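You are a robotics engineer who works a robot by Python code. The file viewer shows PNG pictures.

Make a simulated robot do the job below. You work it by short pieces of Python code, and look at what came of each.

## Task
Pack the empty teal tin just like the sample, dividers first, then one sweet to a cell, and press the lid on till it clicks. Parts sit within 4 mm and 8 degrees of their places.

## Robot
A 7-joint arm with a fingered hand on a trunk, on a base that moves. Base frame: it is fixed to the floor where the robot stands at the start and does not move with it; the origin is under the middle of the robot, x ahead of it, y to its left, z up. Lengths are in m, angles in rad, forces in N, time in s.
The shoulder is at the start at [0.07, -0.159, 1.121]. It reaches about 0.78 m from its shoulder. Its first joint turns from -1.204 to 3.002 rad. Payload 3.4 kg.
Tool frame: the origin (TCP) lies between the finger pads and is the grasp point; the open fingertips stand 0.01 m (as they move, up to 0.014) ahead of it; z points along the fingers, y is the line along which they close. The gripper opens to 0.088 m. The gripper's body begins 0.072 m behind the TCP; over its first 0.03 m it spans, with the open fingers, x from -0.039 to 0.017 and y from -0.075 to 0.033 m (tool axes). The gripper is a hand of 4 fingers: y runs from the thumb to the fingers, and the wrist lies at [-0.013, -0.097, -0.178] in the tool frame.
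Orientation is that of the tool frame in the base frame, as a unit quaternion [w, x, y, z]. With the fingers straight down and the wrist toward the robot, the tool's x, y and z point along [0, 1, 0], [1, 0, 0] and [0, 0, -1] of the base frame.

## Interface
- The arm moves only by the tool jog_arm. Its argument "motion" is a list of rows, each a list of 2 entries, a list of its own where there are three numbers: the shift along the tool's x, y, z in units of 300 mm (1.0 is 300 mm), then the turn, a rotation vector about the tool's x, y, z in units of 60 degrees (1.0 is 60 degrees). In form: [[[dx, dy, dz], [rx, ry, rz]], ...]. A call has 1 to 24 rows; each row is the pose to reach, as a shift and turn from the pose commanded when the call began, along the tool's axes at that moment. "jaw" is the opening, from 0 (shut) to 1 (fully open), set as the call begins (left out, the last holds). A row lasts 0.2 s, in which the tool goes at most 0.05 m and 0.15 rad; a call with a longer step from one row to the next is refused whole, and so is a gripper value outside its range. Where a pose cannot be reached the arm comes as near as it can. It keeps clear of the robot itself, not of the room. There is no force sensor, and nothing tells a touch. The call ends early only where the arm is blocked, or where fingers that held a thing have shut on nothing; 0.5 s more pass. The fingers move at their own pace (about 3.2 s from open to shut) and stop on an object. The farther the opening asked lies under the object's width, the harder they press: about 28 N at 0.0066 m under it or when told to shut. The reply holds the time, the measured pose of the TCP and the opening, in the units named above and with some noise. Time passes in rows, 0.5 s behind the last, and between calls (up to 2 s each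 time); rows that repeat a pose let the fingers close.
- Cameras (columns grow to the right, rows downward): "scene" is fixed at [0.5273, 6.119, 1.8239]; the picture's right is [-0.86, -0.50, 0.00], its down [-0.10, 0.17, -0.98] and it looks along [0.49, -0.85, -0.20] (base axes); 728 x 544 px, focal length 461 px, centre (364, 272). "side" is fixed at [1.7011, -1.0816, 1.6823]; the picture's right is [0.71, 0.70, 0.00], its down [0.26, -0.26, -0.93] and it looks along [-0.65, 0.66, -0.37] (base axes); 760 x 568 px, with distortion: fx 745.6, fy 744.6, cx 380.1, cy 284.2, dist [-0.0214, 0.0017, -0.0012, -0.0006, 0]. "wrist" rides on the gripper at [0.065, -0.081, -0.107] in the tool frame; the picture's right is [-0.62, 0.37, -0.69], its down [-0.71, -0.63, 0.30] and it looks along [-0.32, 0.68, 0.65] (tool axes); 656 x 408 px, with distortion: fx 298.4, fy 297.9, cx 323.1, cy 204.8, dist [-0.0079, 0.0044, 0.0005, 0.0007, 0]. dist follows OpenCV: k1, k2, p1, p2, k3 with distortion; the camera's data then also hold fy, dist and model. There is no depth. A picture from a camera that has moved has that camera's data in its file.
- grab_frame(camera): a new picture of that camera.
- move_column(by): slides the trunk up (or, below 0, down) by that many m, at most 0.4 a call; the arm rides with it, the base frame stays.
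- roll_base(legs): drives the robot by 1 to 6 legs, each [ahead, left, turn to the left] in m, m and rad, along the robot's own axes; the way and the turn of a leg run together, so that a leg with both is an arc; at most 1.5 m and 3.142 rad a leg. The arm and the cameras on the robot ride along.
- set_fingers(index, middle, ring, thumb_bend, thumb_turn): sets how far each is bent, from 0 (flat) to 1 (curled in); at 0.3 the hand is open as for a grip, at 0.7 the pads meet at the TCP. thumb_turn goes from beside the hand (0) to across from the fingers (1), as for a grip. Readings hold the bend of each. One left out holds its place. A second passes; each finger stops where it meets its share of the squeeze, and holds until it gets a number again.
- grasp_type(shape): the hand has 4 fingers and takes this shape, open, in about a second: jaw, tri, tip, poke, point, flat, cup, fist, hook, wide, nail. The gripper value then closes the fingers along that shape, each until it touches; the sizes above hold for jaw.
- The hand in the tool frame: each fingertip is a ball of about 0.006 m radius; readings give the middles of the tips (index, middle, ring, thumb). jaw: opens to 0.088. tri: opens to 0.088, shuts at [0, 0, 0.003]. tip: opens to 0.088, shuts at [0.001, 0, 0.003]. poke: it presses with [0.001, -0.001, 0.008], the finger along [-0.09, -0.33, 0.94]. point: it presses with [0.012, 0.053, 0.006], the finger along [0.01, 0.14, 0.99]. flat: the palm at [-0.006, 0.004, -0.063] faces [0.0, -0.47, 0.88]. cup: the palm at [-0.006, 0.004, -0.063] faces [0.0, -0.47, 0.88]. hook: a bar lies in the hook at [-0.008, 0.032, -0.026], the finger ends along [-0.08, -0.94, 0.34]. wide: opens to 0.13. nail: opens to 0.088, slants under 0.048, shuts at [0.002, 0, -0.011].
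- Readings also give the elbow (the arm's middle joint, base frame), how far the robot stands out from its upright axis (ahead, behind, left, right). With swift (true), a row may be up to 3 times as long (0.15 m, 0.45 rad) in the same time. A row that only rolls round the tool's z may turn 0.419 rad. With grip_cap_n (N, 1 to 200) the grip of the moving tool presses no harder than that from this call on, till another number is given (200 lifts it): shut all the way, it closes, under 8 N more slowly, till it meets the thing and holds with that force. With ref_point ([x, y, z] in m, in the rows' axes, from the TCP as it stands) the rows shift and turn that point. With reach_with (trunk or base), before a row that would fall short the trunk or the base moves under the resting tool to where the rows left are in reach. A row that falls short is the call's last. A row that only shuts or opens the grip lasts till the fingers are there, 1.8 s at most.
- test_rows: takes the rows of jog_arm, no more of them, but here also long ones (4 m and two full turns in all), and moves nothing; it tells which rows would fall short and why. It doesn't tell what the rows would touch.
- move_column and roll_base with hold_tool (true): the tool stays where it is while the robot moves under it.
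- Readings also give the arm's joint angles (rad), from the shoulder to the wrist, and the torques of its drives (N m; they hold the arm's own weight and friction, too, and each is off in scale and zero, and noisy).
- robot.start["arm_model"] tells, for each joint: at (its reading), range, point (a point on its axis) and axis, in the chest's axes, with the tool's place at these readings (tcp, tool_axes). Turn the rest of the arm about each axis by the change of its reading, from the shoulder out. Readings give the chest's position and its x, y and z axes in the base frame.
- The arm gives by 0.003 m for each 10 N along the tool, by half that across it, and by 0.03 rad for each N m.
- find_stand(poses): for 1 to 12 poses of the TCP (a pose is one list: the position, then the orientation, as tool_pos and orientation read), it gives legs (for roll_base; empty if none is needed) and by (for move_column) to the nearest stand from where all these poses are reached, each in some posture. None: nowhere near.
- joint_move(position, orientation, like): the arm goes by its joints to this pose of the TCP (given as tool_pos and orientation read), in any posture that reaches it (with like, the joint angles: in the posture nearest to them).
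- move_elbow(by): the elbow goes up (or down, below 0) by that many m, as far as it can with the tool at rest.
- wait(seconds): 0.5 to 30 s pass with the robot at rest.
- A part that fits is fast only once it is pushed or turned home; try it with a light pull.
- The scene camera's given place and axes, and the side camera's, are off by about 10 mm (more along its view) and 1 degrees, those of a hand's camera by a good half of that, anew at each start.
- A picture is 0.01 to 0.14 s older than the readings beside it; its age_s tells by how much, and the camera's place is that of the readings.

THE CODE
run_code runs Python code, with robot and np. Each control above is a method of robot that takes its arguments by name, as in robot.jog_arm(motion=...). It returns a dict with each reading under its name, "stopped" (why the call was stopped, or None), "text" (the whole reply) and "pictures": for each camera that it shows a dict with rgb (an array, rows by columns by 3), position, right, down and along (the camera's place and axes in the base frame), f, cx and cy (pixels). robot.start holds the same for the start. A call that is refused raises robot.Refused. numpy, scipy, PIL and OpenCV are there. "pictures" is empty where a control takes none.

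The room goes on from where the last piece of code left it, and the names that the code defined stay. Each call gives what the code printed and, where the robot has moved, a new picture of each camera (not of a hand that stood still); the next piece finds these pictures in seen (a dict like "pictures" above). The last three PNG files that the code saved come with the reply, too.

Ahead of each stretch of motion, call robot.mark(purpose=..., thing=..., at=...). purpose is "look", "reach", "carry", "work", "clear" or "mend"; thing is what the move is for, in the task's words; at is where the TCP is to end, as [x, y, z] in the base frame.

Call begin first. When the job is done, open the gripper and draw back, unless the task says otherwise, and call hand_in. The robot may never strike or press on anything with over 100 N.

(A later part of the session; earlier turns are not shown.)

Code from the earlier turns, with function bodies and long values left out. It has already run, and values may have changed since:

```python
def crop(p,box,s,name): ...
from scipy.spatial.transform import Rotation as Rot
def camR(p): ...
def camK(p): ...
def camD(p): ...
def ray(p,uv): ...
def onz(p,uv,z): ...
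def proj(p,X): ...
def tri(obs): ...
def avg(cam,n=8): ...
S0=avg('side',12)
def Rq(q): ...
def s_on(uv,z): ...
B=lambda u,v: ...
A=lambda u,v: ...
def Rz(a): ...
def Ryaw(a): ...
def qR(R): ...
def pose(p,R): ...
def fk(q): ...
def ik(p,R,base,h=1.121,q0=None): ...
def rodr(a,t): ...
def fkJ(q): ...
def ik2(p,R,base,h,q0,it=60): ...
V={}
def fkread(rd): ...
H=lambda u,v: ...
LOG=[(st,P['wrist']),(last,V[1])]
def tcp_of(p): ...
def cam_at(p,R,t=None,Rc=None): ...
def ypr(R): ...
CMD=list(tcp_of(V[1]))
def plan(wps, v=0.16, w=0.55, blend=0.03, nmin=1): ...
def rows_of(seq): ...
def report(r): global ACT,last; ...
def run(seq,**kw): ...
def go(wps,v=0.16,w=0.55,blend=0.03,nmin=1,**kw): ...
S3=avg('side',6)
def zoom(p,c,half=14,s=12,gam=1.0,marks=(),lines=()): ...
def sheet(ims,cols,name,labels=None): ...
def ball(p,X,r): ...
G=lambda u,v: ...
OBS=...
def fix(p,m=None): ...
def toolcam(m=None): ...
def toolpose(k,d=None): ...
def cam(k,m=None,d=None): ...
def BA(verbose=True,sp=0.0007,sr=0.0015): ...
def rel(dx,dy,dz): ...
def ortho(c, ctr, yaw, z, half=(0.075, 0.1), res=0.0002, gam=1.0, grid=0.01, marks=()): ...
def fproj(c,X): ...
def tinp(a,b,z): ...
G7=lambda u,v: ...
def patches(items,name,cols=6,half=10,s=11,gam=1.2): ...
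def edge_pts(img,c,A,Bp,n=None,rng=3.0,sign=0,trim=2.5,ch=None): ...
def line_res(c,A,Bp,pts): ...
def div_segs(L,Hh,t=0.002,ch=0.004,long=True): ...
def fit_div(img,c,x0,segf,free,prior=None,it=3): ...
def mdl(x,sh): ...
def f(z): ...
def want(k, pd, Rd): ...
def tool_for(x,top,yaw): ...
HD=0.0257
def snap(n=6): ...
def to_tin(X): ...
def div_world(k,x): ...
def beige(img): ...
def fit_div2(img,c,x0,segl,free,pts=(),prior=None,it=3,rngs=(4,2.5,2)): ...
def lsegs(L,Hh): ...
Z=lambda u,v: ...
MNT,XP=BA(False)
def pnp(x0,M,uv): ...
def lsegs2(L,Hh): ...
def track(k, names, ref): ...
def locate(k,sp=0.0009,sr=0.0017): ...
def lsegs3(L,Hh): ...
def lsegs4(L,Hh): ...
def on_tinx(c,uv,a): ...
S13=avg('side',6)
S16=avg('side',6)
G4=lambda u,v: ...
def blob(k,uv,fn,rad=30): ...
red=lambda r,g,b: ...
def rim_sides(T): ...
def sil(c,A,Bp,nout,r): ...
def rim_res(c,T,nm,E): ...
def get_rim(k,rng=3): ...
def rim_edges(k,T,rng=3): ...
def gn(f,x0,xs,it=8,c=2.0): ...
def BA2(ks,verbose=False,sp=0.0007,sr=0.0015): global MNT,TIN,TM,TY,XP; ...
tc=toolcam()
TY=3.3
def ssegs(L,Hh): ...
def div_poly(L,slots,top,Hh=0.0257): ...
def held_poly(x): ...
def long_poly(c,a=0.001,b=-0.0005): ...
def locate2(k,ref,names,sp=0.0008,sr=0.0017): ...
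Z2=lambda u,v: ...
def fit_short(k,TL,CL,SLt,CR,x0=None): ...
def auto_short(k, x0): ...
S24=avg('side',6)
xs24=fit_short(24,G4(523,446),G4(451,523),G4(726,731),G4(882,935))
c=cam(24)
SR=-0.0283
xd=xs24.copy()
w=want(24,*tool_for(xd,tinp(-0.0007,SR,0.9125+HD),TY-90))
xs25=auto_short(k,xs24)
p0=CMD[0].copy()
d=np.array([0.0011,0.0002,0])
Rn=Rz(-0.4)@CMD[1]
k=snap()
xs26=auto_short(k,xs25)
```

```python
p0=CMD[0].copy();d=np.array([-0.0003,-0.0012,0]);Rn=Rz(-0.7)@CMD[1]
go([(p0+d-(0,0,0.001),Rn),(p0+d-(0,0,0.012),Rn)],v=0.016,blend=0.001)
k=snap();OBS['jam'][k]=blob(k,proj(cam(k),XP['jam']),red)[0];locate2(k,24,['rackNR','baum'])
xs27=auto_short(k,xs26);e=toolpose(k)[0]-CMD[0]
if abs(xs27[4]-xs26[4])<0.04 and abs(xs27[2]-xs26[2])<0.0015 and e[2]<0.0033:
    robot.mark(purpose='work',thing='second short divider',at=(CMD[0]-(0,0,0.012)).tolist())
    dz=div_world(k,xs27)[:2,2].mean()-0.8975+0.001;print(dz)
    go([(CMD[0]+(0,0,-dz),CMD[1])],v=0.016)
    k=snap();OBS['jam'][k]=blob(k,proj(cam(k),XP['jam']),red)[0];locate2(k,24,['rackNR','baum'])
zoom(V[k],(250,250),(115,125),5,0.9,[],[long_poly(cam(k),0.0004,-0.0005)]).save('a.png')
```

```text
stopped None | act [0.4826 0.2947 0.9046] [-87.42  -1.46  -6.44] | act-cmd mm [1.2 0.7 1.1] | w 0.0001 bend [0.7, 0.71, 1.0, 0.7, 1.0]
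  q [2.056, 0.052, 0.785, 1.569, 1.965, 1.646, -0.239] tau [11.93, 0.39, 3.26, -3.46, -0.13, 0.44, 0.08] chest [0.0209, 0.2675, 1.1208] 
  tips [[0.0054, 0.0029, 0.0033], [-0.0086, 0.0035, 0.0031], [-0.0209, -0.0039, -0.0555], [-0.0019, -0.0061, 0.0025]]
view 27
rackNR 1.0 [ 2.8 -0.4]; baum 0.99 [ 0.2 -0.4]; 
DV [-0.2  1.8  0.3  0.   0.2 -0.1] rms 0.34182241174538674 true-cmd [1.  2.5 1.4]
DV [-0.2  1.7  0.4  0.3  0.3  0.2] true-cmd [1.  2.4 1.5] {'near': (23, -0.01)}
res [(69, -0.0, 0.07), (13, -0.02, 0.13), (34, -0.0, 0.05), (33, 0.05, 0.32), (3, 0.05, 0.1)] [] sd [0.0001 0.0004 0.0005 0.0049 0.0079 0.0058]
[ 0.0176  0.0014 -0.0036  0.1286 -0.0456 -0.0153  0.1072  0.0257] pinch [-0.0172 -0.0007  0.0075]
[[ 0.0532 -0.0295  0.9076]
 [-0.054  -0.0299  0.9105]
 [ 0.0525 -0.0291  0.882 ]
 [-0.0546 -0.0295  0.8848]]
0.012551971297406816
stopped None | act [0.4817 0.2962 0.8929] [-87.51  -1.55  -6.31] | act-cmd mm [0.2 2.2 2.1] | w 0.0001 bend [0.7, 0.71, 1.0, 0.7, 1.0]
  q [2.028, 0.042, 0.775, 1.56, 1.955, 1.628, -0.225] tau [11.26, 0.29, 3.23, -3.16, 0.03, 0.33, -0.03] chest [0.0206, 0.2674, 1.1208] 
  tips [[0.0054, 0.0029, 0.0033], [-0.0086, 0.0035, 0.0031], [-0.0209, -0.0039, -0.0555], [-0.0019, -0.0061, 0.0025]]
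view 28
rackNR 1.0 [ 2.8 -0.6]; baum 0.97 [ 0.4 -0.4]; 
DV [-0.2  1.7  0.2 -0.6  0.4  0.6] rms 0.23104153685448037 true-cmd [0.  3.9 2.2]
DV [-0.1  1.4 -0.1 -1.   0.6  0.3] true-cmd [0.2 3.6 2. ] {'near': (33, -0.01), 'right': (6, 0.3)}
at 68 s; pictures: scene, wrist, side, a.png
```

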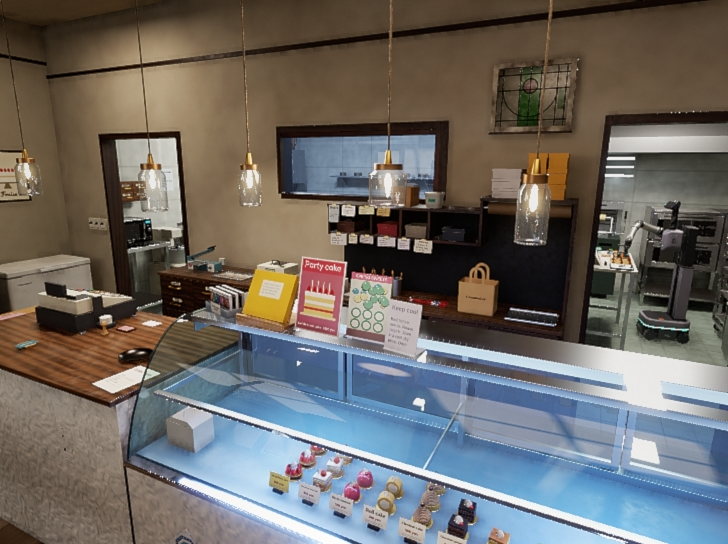

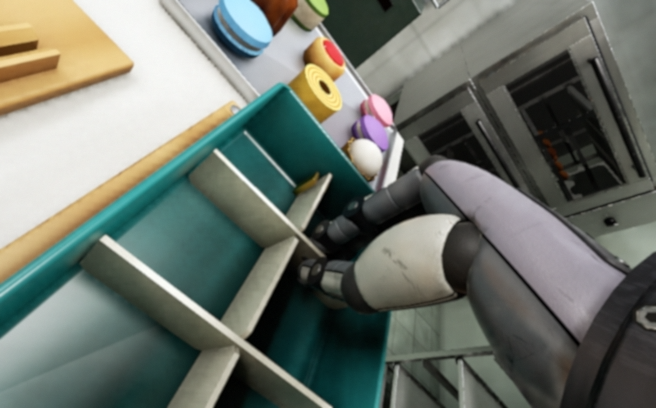

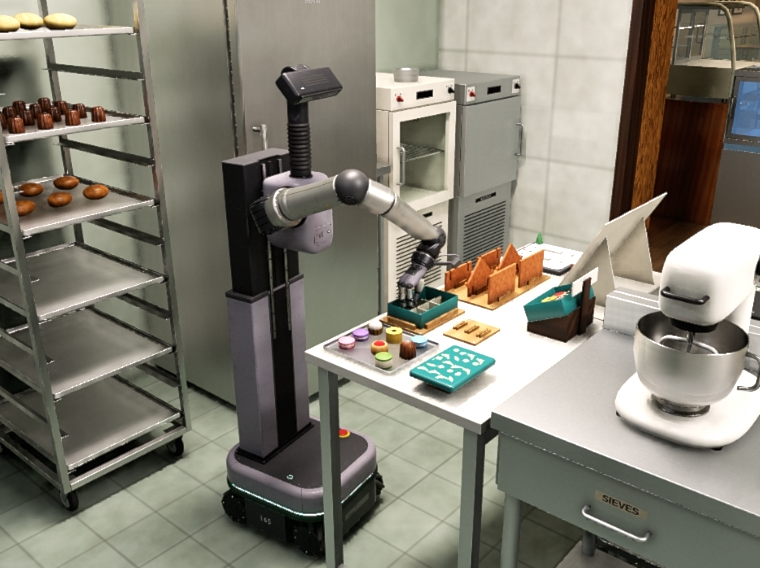

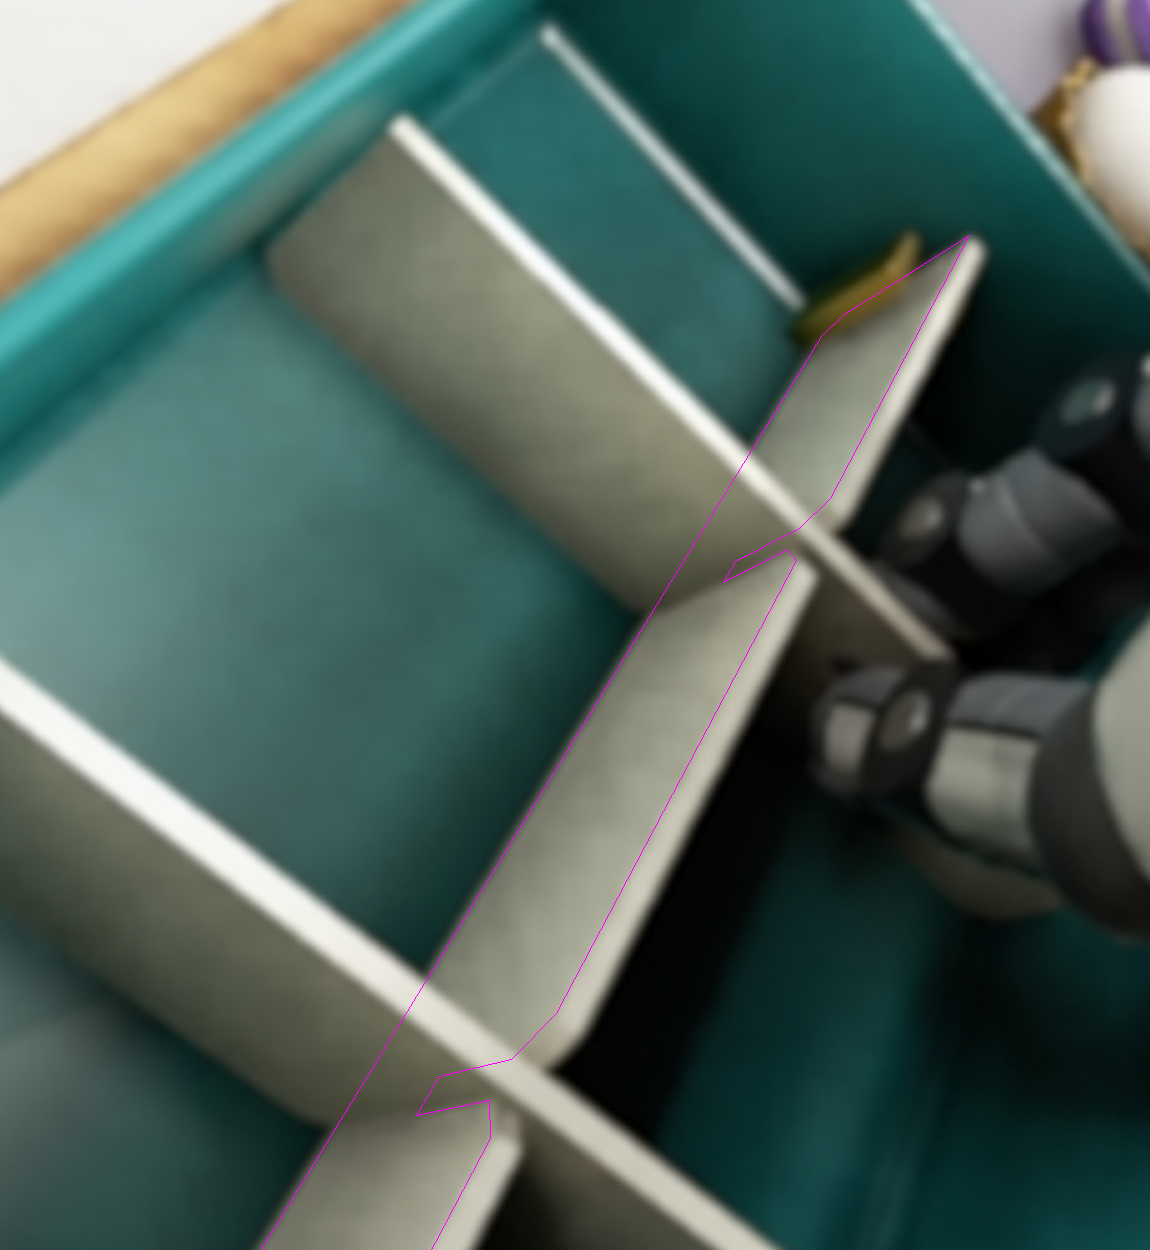

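```python
pk={'pink':{1:H(153,666),16:G4(1027,302),24:G4(940,406)},'green':{1:H(418,498),7:G7(1253,1088),24:G4(760,92),2:G(1210,1195)},'white':{16:G4(957,428),24:G4(862,547),28:np.array([366.5,157.5])},
'blue':{1:H(254,310),16:G4(682,92),24:G4(540,172)},'purple':{1:H(45,575),16:G4(996,362),24:G4(908,473)},'canele':{1:H(353,378),24:G4(648,60),7:G7(1180,945)}}
for n,o in pk.items():
    X,e=tri([(cam(k),uv) for k,uv in o.items()]);print(n,X,np.round(e,1).tolist());XP['_'+n]=X
print(XP['jam'],XP['baum'])
def circ(c,ctr,r,z): t=np.linspace(0,2*np.pi,50);return fproj(c,np.c_[ctr[0]+r*np.cos(t),ctr[1]+r*np.sin(t),0*t+z])
ZT=0.8655
SW={'pink':(XP['_pink'],0.0195,XP['_pink'][2]),'green':(XP['_green'],0.019,XP['_green'][2]),'white':(XP['_white'],0.018,0.882),'canele':(XP['_canele'],0.019,0.895),'jam':(XP['jam'],0.0195,0.885),'baum':(XP['baum'],0.02,XP['baum'][2])}
def show_sw(ks,names,name,half=36,s=3.3):
    ims=[];lab=[]
    for k in ks:
        for n in names:
            X,r,zt_=SW[n];c=cam(k);ims.append(zoom(V[k],fproj(c,np.r_[X[:2],0.88]),half,s,0.8,[],[circ(c,X,r,ZT),circ(c,X,r,zt_)]));lab.append(f'{n}{k}')
    sheet(ims,len(names),name,lab)
show_sw([1,7,16,24],list(SW),'a.png')
```

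```text
pink [0.4864 0.0517 0.8846] [[0.2, -0.1], [-0.2, 0.3], [0.2, -0.3]]
green [0.6216 0.0438 0.8913] [[0.4, -1.5], [-0.6, -1.1], [-0.3, -0.1], [0.1, 3.3]]
white [0.4793 0.1673 0.8883] [[-0.2, 0.2], [0.4, 0.5], [-0.3, -0.7]]
blue [0.6146 0.1773 0.8834] [[1.5, -0.8], [-0.1, 0.5], [0.9, 1.7]]
purple [0.4805 0.1062 0.8838] [[0.2, -0.1], [0.0, 0.5], [0.0, -0.4]]
canele [0.63   0.1189 0.8985] [[1.8, -0.7], [1.6, 3.3], [-0.3, -1.1]]
[0.5653 0.0865 0.8889] [0.5452 0.1603 0.8929]
at 68 s; pictures: a.png
```

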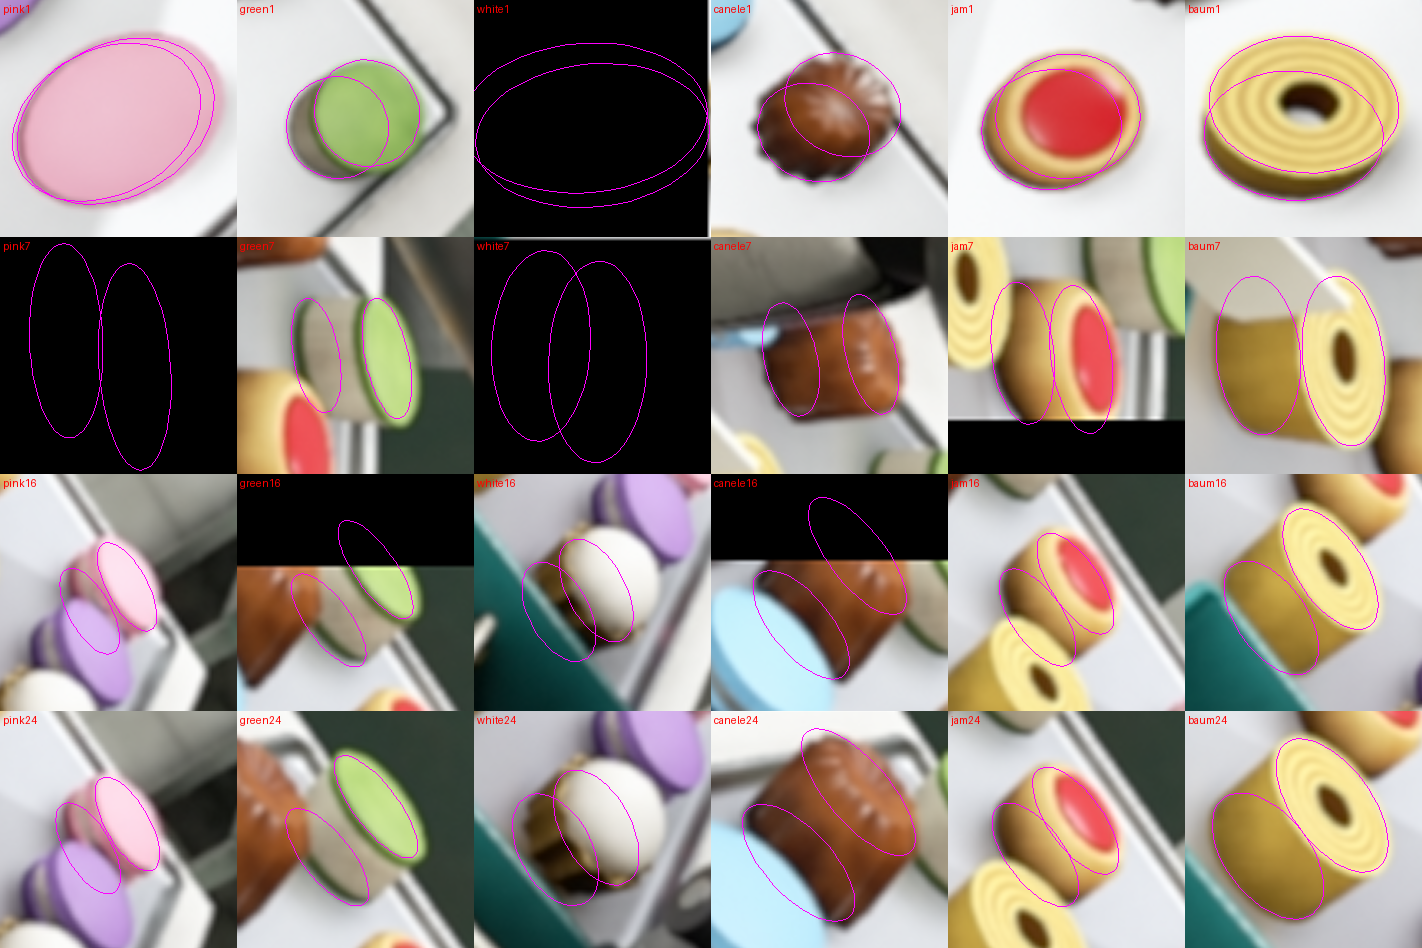

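```python
B9=lambda u,v:np.array((370+(u+.5)/9-.5,275+(v+.5)/9-.5))
sp_=[(tinp(-0.0572,-0.0848,0.9122),B9(158,260)),(tinp(-0.0572,0.0848,0.9122),B9(497,94)),(tinp(0.0572,0.0848,0.9122),B9(792,186)),(tinp(0.0565,-0.0842,0.9122),B9(450,352)),(XP['baum'],B9(216,500)),(XP['jam'],B9(87,615)),(XP['_blue'],B9(445,577)),(XP['rackNR'],B9(658,528)),(XP['longR'],B9(863,538)),(XP['longL'],B9(1178,370)),(XP['s1R'],B9(706,445)),(XP['s1L'],B9(915,338)),(XP['bS1'],B9(455,517)),(XP['gS'],B9(1095,285)),(XP['_pink'],np.array(A(187,440))),(XP['_green'],np.array(A(335,503))),(XP['sB'],np.array(A(909,404)))]
def sidecam(d,img=None):
    c={k:v for k,v in S0.items()};M=Rot.from_rotvec(d[3:]).as_matrix()@camR(S0);c.update(position=S0['position']+d[:3],right=M[:,0],down=M[:,1],along=M[:,2])
    if img is not None:c['rgb']=img['rgb'];c['rgbf']=img['rgbf']
    return c
SD,sd,r=gn(lambda d:np.r_[d[:3]/0.012,d[3:]/0.02,(fproj(sidecam(d),np.array([a for a,b in sp_]))-np.array([b for a,b in sp_])).ravel()/0.3],np.zeros(6),np.full(6,1e-3));print(SD,(r[6:]*0.3).round(1))
ims=[]
for k,Sx in ((3,S3),(13,S13),(16,S16),(24,S24)):
    t,R=toolpose(k);sc=sidecam(SD,Sx);rd=[r for r,p in LOG if np.allclose(p['position'],V[k]['position'],atol=1e-5)][0]
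    uv=fproj(sc,np.array(rd['fingertips'])@R.T+t);c0=fproj(sc,t+(0,0,0.03)).round();print(k,c0);ims.append(zoom(Sx,c0,25,13,0.7,uv))
sheet(ims,2,'a.png')
sheet([zoom(V[k],(355,265),(110,115),3,0.6) for k in (2,3,13,16)],2,'b.png')
```

```text
[-0.004  -0.0092  0.0021  0.      0.003  -0.0166] [-1.   0.   0.   0.6  0.7  0.2  0.7  0.9 -0.  -0.3 -0.2  0.1 -0.2  0.7 -0.5 -0.3 -0.3  0.7  0.4 -1.   0.2 -0.4  0.6 -1.2 -0.  -0.6 -0.   0.1 -0.1
 -0.1  0.5 -0.1 -0.8  0.2]
3 [489. 259.]
13 [469. 306.]
16 [425. 275.]
24 [411. 281.]
at 68 s; pictures: a.png, b.png
```

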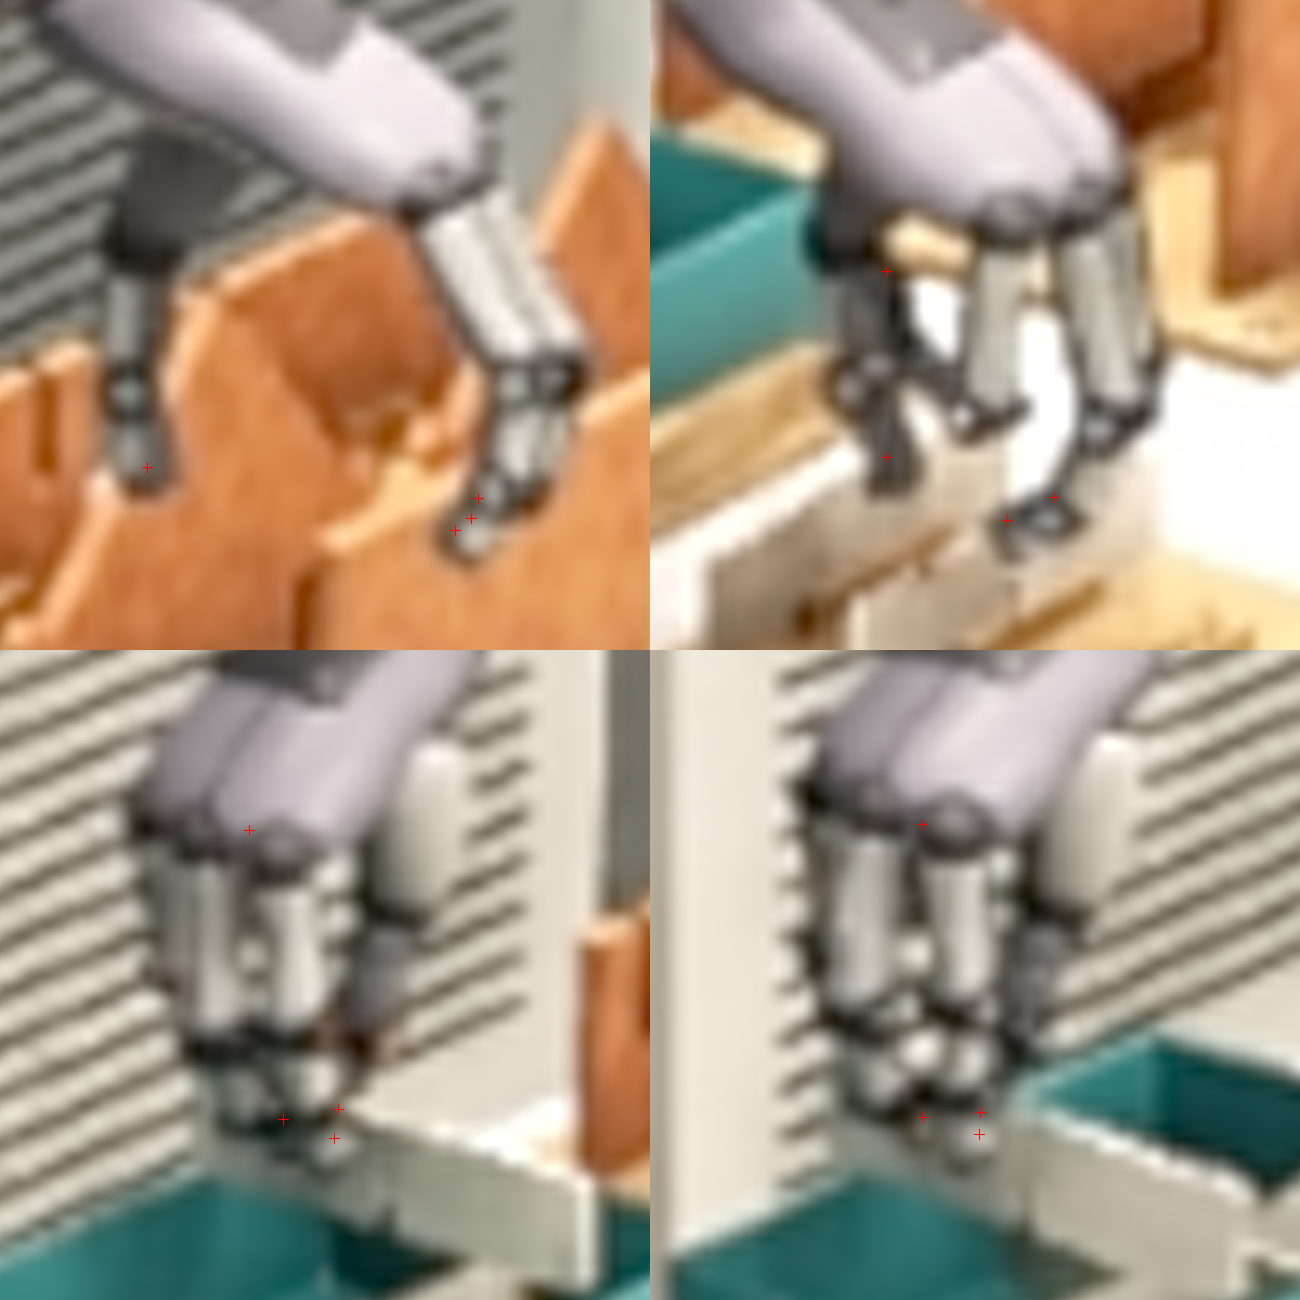

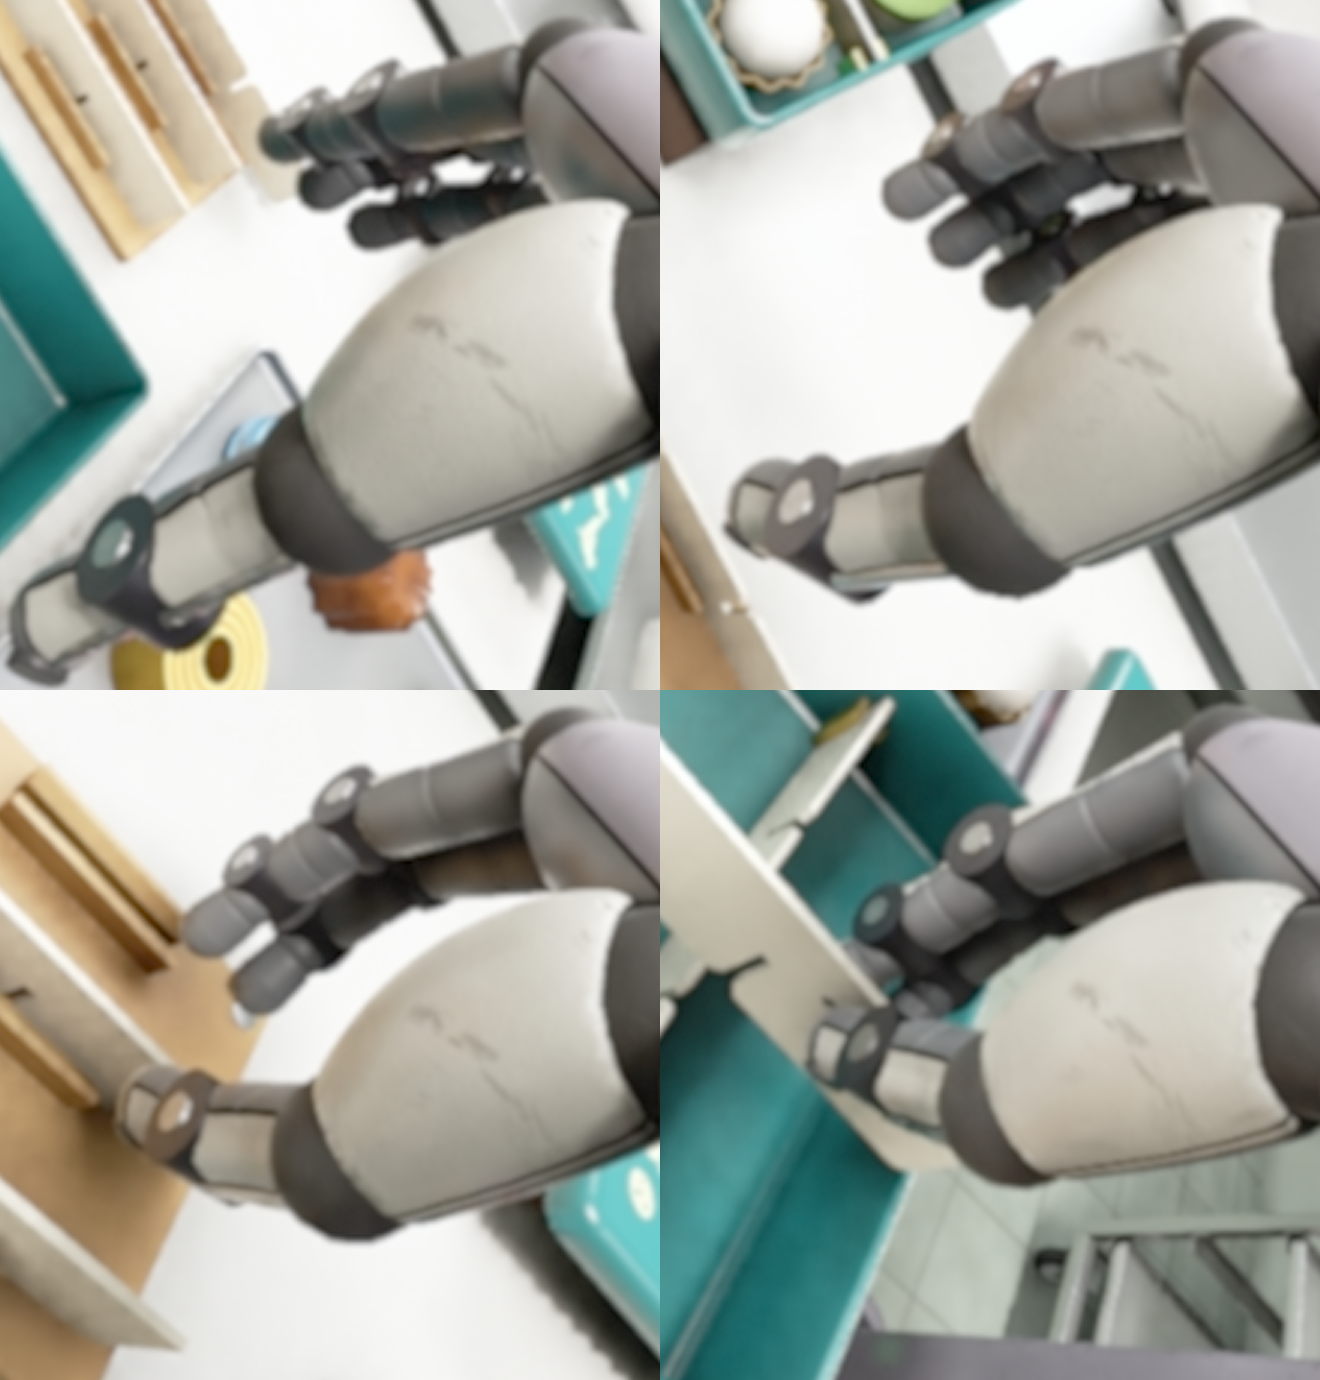

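```python
Q=lambda u,v:np.array((245+(u%660)/3,150+(v%690)/3))
def onx(uv,x):
    d=ray(tc,uv);return tc['position']+d*(x-tc['position'][0])/d[0]
J={88:dict(dip=Q(308,108),pip=Q(374,84),tip_=Q(118,546),tm=Q(325,490)),53:dict(dip=Q(942,135),pip=Q(1030,88),tip_=Q(797,502),tm=Q(990,515)),21:dict(dip=Q(245,862),pip=Q(340,794),tip_=Q(175,1112),tm=Q(335,1162)),0:dict(dip=Q(876,912),pip=Q(975,840),tip_=Q(862,1042),tm=Q(992,1110))}
for w_,j in J.items():
    print(w_,'dip',onx(j['dip'],0.0135)*1e3,'pip',onx(j['pip'],0.0165)*1e3,'thumb ip',onx(j['tip_'],0.0085)*1e3,'thumb mcp',onx(j['tm'],0.002)*1e3)
t,R=toolpose(3);sc=sidecam(SD)
def sx(uv,x):
    d=R.T@ray(sc,np.array(uv)/13+(489-25,259-25));o=R.T@(sc['position']-t);return (o+d*(x-o[0])/d[0])*1e3
print('ring',sx((468,538),-0.023),sx((503,490),-0.024),sx((517,375),-0.026),sx((430,200),-0.029),'thumb',sx((140,465),0),sx((135,385),0),sx((145,245),0))
```

```text
88 dip [ 13.5     37.6362 -16.8581] pip [ 16.5     28.2298 -37.2288] thumb ip [  8.5    -44.765  -18.2311] thumb mcp [  2.     -34.4746 -41.2157]
53 dip [ 13.5     31.5953 -13.2406] pip [ 16.5     27.4706 -36.6982] thumb ip [  8.5    -38.8757 -17.5639] thumb mcp [  2.     -37.6686 -43.2227]
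21 dip [13.5    23.7434 -7.9473] pip [ 16.5     26.6663 -30.894 ] thumb ip [  8.5    -26.9018 -16.9766] thumb mcp [  2.     -32.2153 -41.7811]
0 dip [13.5    10.7106 -7.9368] pip [ 16.5     15.0022 -30.4612] thumb ip [  8.5    -14.4618 -14.8465] thumb mcp [  2.     -24.656  -38.3373]
ring [-23.      35.4943   1.7878] [-24.      41.8792  -9.2469] [-26.      43.606  -33.6685] [-29.      25.6101 -68.0057] thumb [  0.     -34.2192   3.2608] [  0.     -35.9195 -13.3477] [  0.     -35.1474 -42.5947]
at 68 s; pictures: none, as the robot has not moved
```

```python
def chain(yi,yt):
    I=lambda y,xs_,vs:np.array([np.interp(y,xs_,[v[j] for v in vs]) for j in range(2)])
    d=I(yi,[4,16,32,49],[(14,-3),(13,-6),(7,-11),(-3.8,-12.7)]);p=I(yi,[4,16,32,49],[(27,-22),(22,-26),(9,-32),(-7.7,-31)])
    a=I(yt,[-50,-33,-17,-6],[(6.4,-16.6),(-4,-18),(-8,-17),(-7,-15)]);m=I(yt,[-50,-33,-17,-6],[(16,-42),(-3.5,-46),(-14,-43),(-17,-39)])
    F=np.array([(0,yi,0,5.7),(1,yi+d[0],d[1],5.8),(3,yi+p[0],p[1],6.5)]);T_=np.array([(0,yt,0,6.3),(0,yt+a[0],a[1],6.8),(0,yt+m[0],m[1],8.5)])
    dens=lambda C:np.r_[np.linspace(C[0],C[1],8),np.linspace(C[1],C[2],10)]
    return dens(F),dens(T_)
BOX=[((54.4,-90,0),(58,90,40)),((-58,-90,0),(-54.4,90,40)),((-58,82.2,0),(58,86,40)),((-58,-86,0),(58,-82.2,40)),((-1.1,-82,0),(1.1,82,26)),((-54,26.6,0),(54,28.8,26)),((-54,-28.8,0),(54,-26.6,26)),((-5.6,74.6,0),(5.6,83,20)),((-5.6,-83,0),(5.6,-74.6,20))]
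BL=np.array([b[0] for b in BOX]);BH=np.array([b[1] for b in BOX])
def Rhand(yaw,side,fwd): return Ryaw(yaw)@Rot.from_euler('x',fwd,degrees=True).as_matrix()@Rot.from_euler('y',-side,degrees=True).as_matrix()
def clear(cell,r,hz,yaw,side,fwd,mid,ox=0,oy=0,op=1.0):
    hs=r+6+op;F,T_=chain(mid+hs,mid-hs);R=Rhand(yaw,side,fwd);out=[]
    zc=hz-hs*abs(np.sin(np.radians(fwd)))
    for C in(F,T_):
        W=(C[:,:3]-(0,mid,0))@R.T+(cell[0]+ox,cell[1]+oy,zc);q=np.maximum(BL[None]-W[:,None],W[:,None]-BH[None])
        out.append((np.linalg.norm(np.maximum(q,0),axis=2)+np.minimum(q.max(2),0)-C[:,3:]).min())
    return out
CELL={'jam':(-27.7,55.4),'baum':(-27.7,0),'white':(-27.7,-55.4),'canele':(27.7,55.4),'pink':(27.7,0),'green':(27.7,-55.4)}
GR={'jam':(20,18),'baum':(20.3,23),'white':(17,24),'canele':(17.5,25),'pink':(20.3,14.5),'green':(20,21.5)}
from scipy.optimize import minimize
print(Rhand(0,20,0)@(0,0,-1),Rhand(0,0,10)@(0,0,-1))
for n in CELL:
    for y0 in(-135,-45,45):
        row=[]
        for drop in(0,4):
            best=None
            for s0 in(-15,15):
                for m0 in(0,15):
                    s=minimize(lambda x:-min(clear(CELL[n],GR[n][0],GR[n][1]+drop,x[0],x[1],0,x[2]))+0.0007*x[1]**2,[y0,s0,m0],method='Nelder-Mead',bounds=[(y0-30,y0+30),(-25,25),(-15,21)],options=dict(xatol=.3,fatol=.02,initial_simplex=np.array([y0,s0,m0])+np.r_[np.zeros((1,3)),np.diag([6,8,5])]))
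                    if best is None or s.fun<best.fun:best=s
            row.append((drop,best.x.round(0).tolist(),np.round(clear(CELL[n],GR[n][0],GR[n][1]+drop,best.x[0],best.x[1],0,best.x[2]),1).tolist()))
        print(n,row)
```

```text
[0.     0.342  0.9397] [0.1736 0.     0.9848]
jam [(0, [-131.0, 17.0, 12.0], [-3.3, -3.3]), (4, [-131.0, 25.0, 15.0], [-1.4, -1.6])]
jam [(0, [-46.0, -1.0, 1.0], [-3.6, -3.6]), (4, [-46.0, -2.0, -3.0], [-2.5, -2.5])]
jam [(0, [47.0, -7.0, 8.0], [-3.0, -3.0]), (4, [47.0, -12.0, 8.0], [-1.6, -1.6])]
baum [(0, [-134.0, 4.0, 8.0], [-0.3, -0.4]), (4, [-135.0, -0.0, 13.0], [1.0, 1.0])]
baum [(0, [-47.0, 7.0, 1.0], [-1.1, -1.1]), (4, [-47.0, 10.0, -2.0], [0.5, 0.5])]
baum [(0, [46.0, -10.0, 2.0], [-0.9, -0.9]), (4, [46.0, -14.0, -2.0], [0.7, 0.7])]
white [(0, [-135.0, 0.0, 21.0], [3.9, 2.1]), (4, [-135.0, -1.0, 20.0], [4.0, 3.5])]
white [(0, [-46.0, 14.0, 12.0], [1.3, 0.9]), (4, [-46.0, 22.0, 17.0], [3.8, 2.6])]
white [(0, [44.0, -2.0, -3.0], [-0.6, -0.6]), (4, [44.0, -2.0, -9.0], [1.1, 1.1])]
canele [(0, [-136.0, -2.0, -5.0], [-0.3, -0.3]), (4, [-136.0, -2.0, -11.0], [1.5, 1.5])]
canele [(0, [-47.0, -24.0, 16.0], [2.2, 1.1]), (4, [-44.0, -25.0, 13.0], [3.4, 2.8])]
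canele [(0, [45.0, -2.0, 16.0], [2.1, 2.1]), (4, [45.0, -0.0, 20.0], [3.5, 3.4])]
pink [(0, [-135.0, -6.0, 4.0], [-3.5, -3.5]), (4, [-134.0, -8.0, 4.0], [-2.3, -2.3])]
pink [(0, [-45.0, -0.0, 15.0], [0.2, -3.2]), (4, [-45.0, 0.0, 21.0], [1.6, -2.0])]
pink [(0, [44.0, -2.0, 7.0], [-2.9, -2.9]), (4, [45.0, -0.0, 7.0], [-1.6, -1.7])]
green [(0, [-133.0, -10.0, 8.0], [-1.8, -1.8]), (4, [-136.0, -21.0, 6.0], [0.1, 0.0])]
green [(0, [-46.0, -3.0, 12.0], [-0.7, -0.7]), (4, [-45.0, 0.0, 21.0], [1.9, 0.6])]
green [(0, [49.0, 24.0, 15.0], [-1.7, -1.8]), (4, [45.0, 17.0, 5.0], [-0.0, -0.0])]
at 68 s; pictures: none, as the robot has not moved
```

```python
OFF=np.array([0.0,0.0018,0.0021])
def pinch_pose(ctr,R,pc): return (np.array(ctr)-R@np.array(pc)-OFF,R)
cw=lambda n,z:tinp(CELL[n][0]/1e3,CELL[n][1]/1e3,z)
HP={'green':(0,15),'white':(14,12),'pink':(0,19),'baum':(8,1),'canele':(-18,14),'jam':(0,-1)}
for n,(sd_,mid) in HP.items():
    X=SW[n][0]
    for yw in(-42,-25):
        R=Rhand(yw,sd_,0);print(n,yw,robot.test_rows(motion=rows_of([pinch_pose(np.r_[X[:2],0.95],R,(0,mid/1e3,0.003)),pinch_pose(np.r_[X[:2],0.88],R,(0,mid/1e3,0.003))]))['text'].split('\n')[0][:200])
    R=Rhand(TY-45,sd_,0);print('  cell',robot.test_rows(motion=rows_of([pinch_pose(cw(n,0.95),R,(0,mid/1e3,0.003)),pinch_pose(cw(n,0.885),R,(0,mid/1e3,0.003))]))['text'].split('\n')[0][:200])
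robot.mark(purpose='clear',thing='second short divider',at=(CMD[0]+(0,0,0.005)).tolist())
p0=CMD[0].copy();Rc=CMD[1]
run([(p0+(0,0,z),Rc) for z in (0.0003,0.0006,0.0012,0.0035)],jaw=0.24)
Rg=Rhand(TY-45,0,0);pg,_=pinch_pose(np.r_[XP['_green'][:2]+(0.0005,-0.001),0.912],Rg,(0.001,0.015,0.003))
robot.mark(purpose='reach',thing='green sweet',at=(pg-(0,0,0.025)).tolist())
go([(np.r_[p0[:2],0.94],Rc),(np.r_[pg[:2],0.945],Rg),(pg,Rg)],v=0.16,w=0.6,blend=0.02,grip_cap_n=5)
r=robot.grasp_type(shape='tip');print(r['fingertips'],r['bend'])
r=robot.set_fingers(index=0.31,thumb_bend=0.595);report(r)
k=snap();S29=avg('side',6)
crop(V[k],(40,0,480,408),3,'a.png');crop(S29,(330,280,470,380),8,'b.png')
```

```text
green -42 every row is in reach
green -25 every row is in reach
  cell every row is in reach
white -42 every row is in reach
white -25 every row is in reach
  cell every row is in reach
pink -42 every row is in reach
pink -25 every row is in reach
  cell every row is in reach
baum -42 every row is in reach
baum -25 every row is in reach
  cell every row is in reach
canele -42 every row is in reach
canele -25 every row is in reach
  cell every row is in reach
jam -42 every row is in reach
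jam -25 every row is in reach
  cell every row is in reach
stopped None | act [0.481  0.2971 0.8959] [-87.36  -1.47  -6.33] | act-cmd mm [-0.5  3.1  1.5] | w 0.0201 bend [0.6, 0.6, 0.95, 0.61, 1.0]
  q [2.035, 0.044, 0.778, 1.562, 1.957, 1.634, -0.229] tau [12.9, 1.24, 3.52, -2.83, -0.06, 0.6, -0.01] chest [0.0208, 0.2674, 1.1208] 
  tips [[0.0068, 0.0155, 0.0045], [-0.0071, 0.0169, 0.0033], [-0.0213, -0.0059, -0.0459], [0.0003, -0.0174, 0.0032]]
stopped None | act [0.6115 0.0531 0.9146] [-41.67   0.09   0.  ] | act-cmd mm [1.3 2.9 1.7] | w 0.0201 bend [0.6, 0.6, 0.95, 0.61, 1.0]
  q [2.33, 0.827, 0.415, 1.752, 1.272, 1.047, -1.307] tau [10.14, -4.34, 4.15, -3.4, -0.39, 0.06, 0.06] chest [0.0216, 0.2659, 1.1217] 
  tips [[0.0068, 0.0155, 0.0045], [-0.0071, 0.0169, 0.0033], [-0.0213, -0.0059, -0.0459], [0.0003, -0.0174, 0.0032]]
[[0.002, 0.0484, 0.0018], [-0.0075, -0.0041, -0.0361], [-0.0213, -0.0059, -0.0459], [-0.0001, -0.0486, 0.0017]] [0.32, 0.9, 0.95, 0.33, 0.98]
stopped None | act [0.6116 0.053  0.9144] [-41.7    0.07   0.02] | act-cmd mm [1.4 2.8 1.5] | w 0.0617 bend [0.31, 0.93, 0.95, 0.4, 0.98]
  q [2.33, 0.829, 0.415, 1.752, 1.272, 1.047, -1.306] tau [10.64, -4.6, 4.29, -3.15, -0.3, 0.15, 0.02] chest [0.0216, 0.266, 1.1217] 
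  tips [[0.0052, 0.0492, 0.0029], [-0.007, -0.0032, -0.0393], [-0.0213, -0.0059, -0.0459], [0.0038, -0.0273, 0.0047]]
view 29
at 76 s; pictures: scene, wrist, side, a.png, b.png
```

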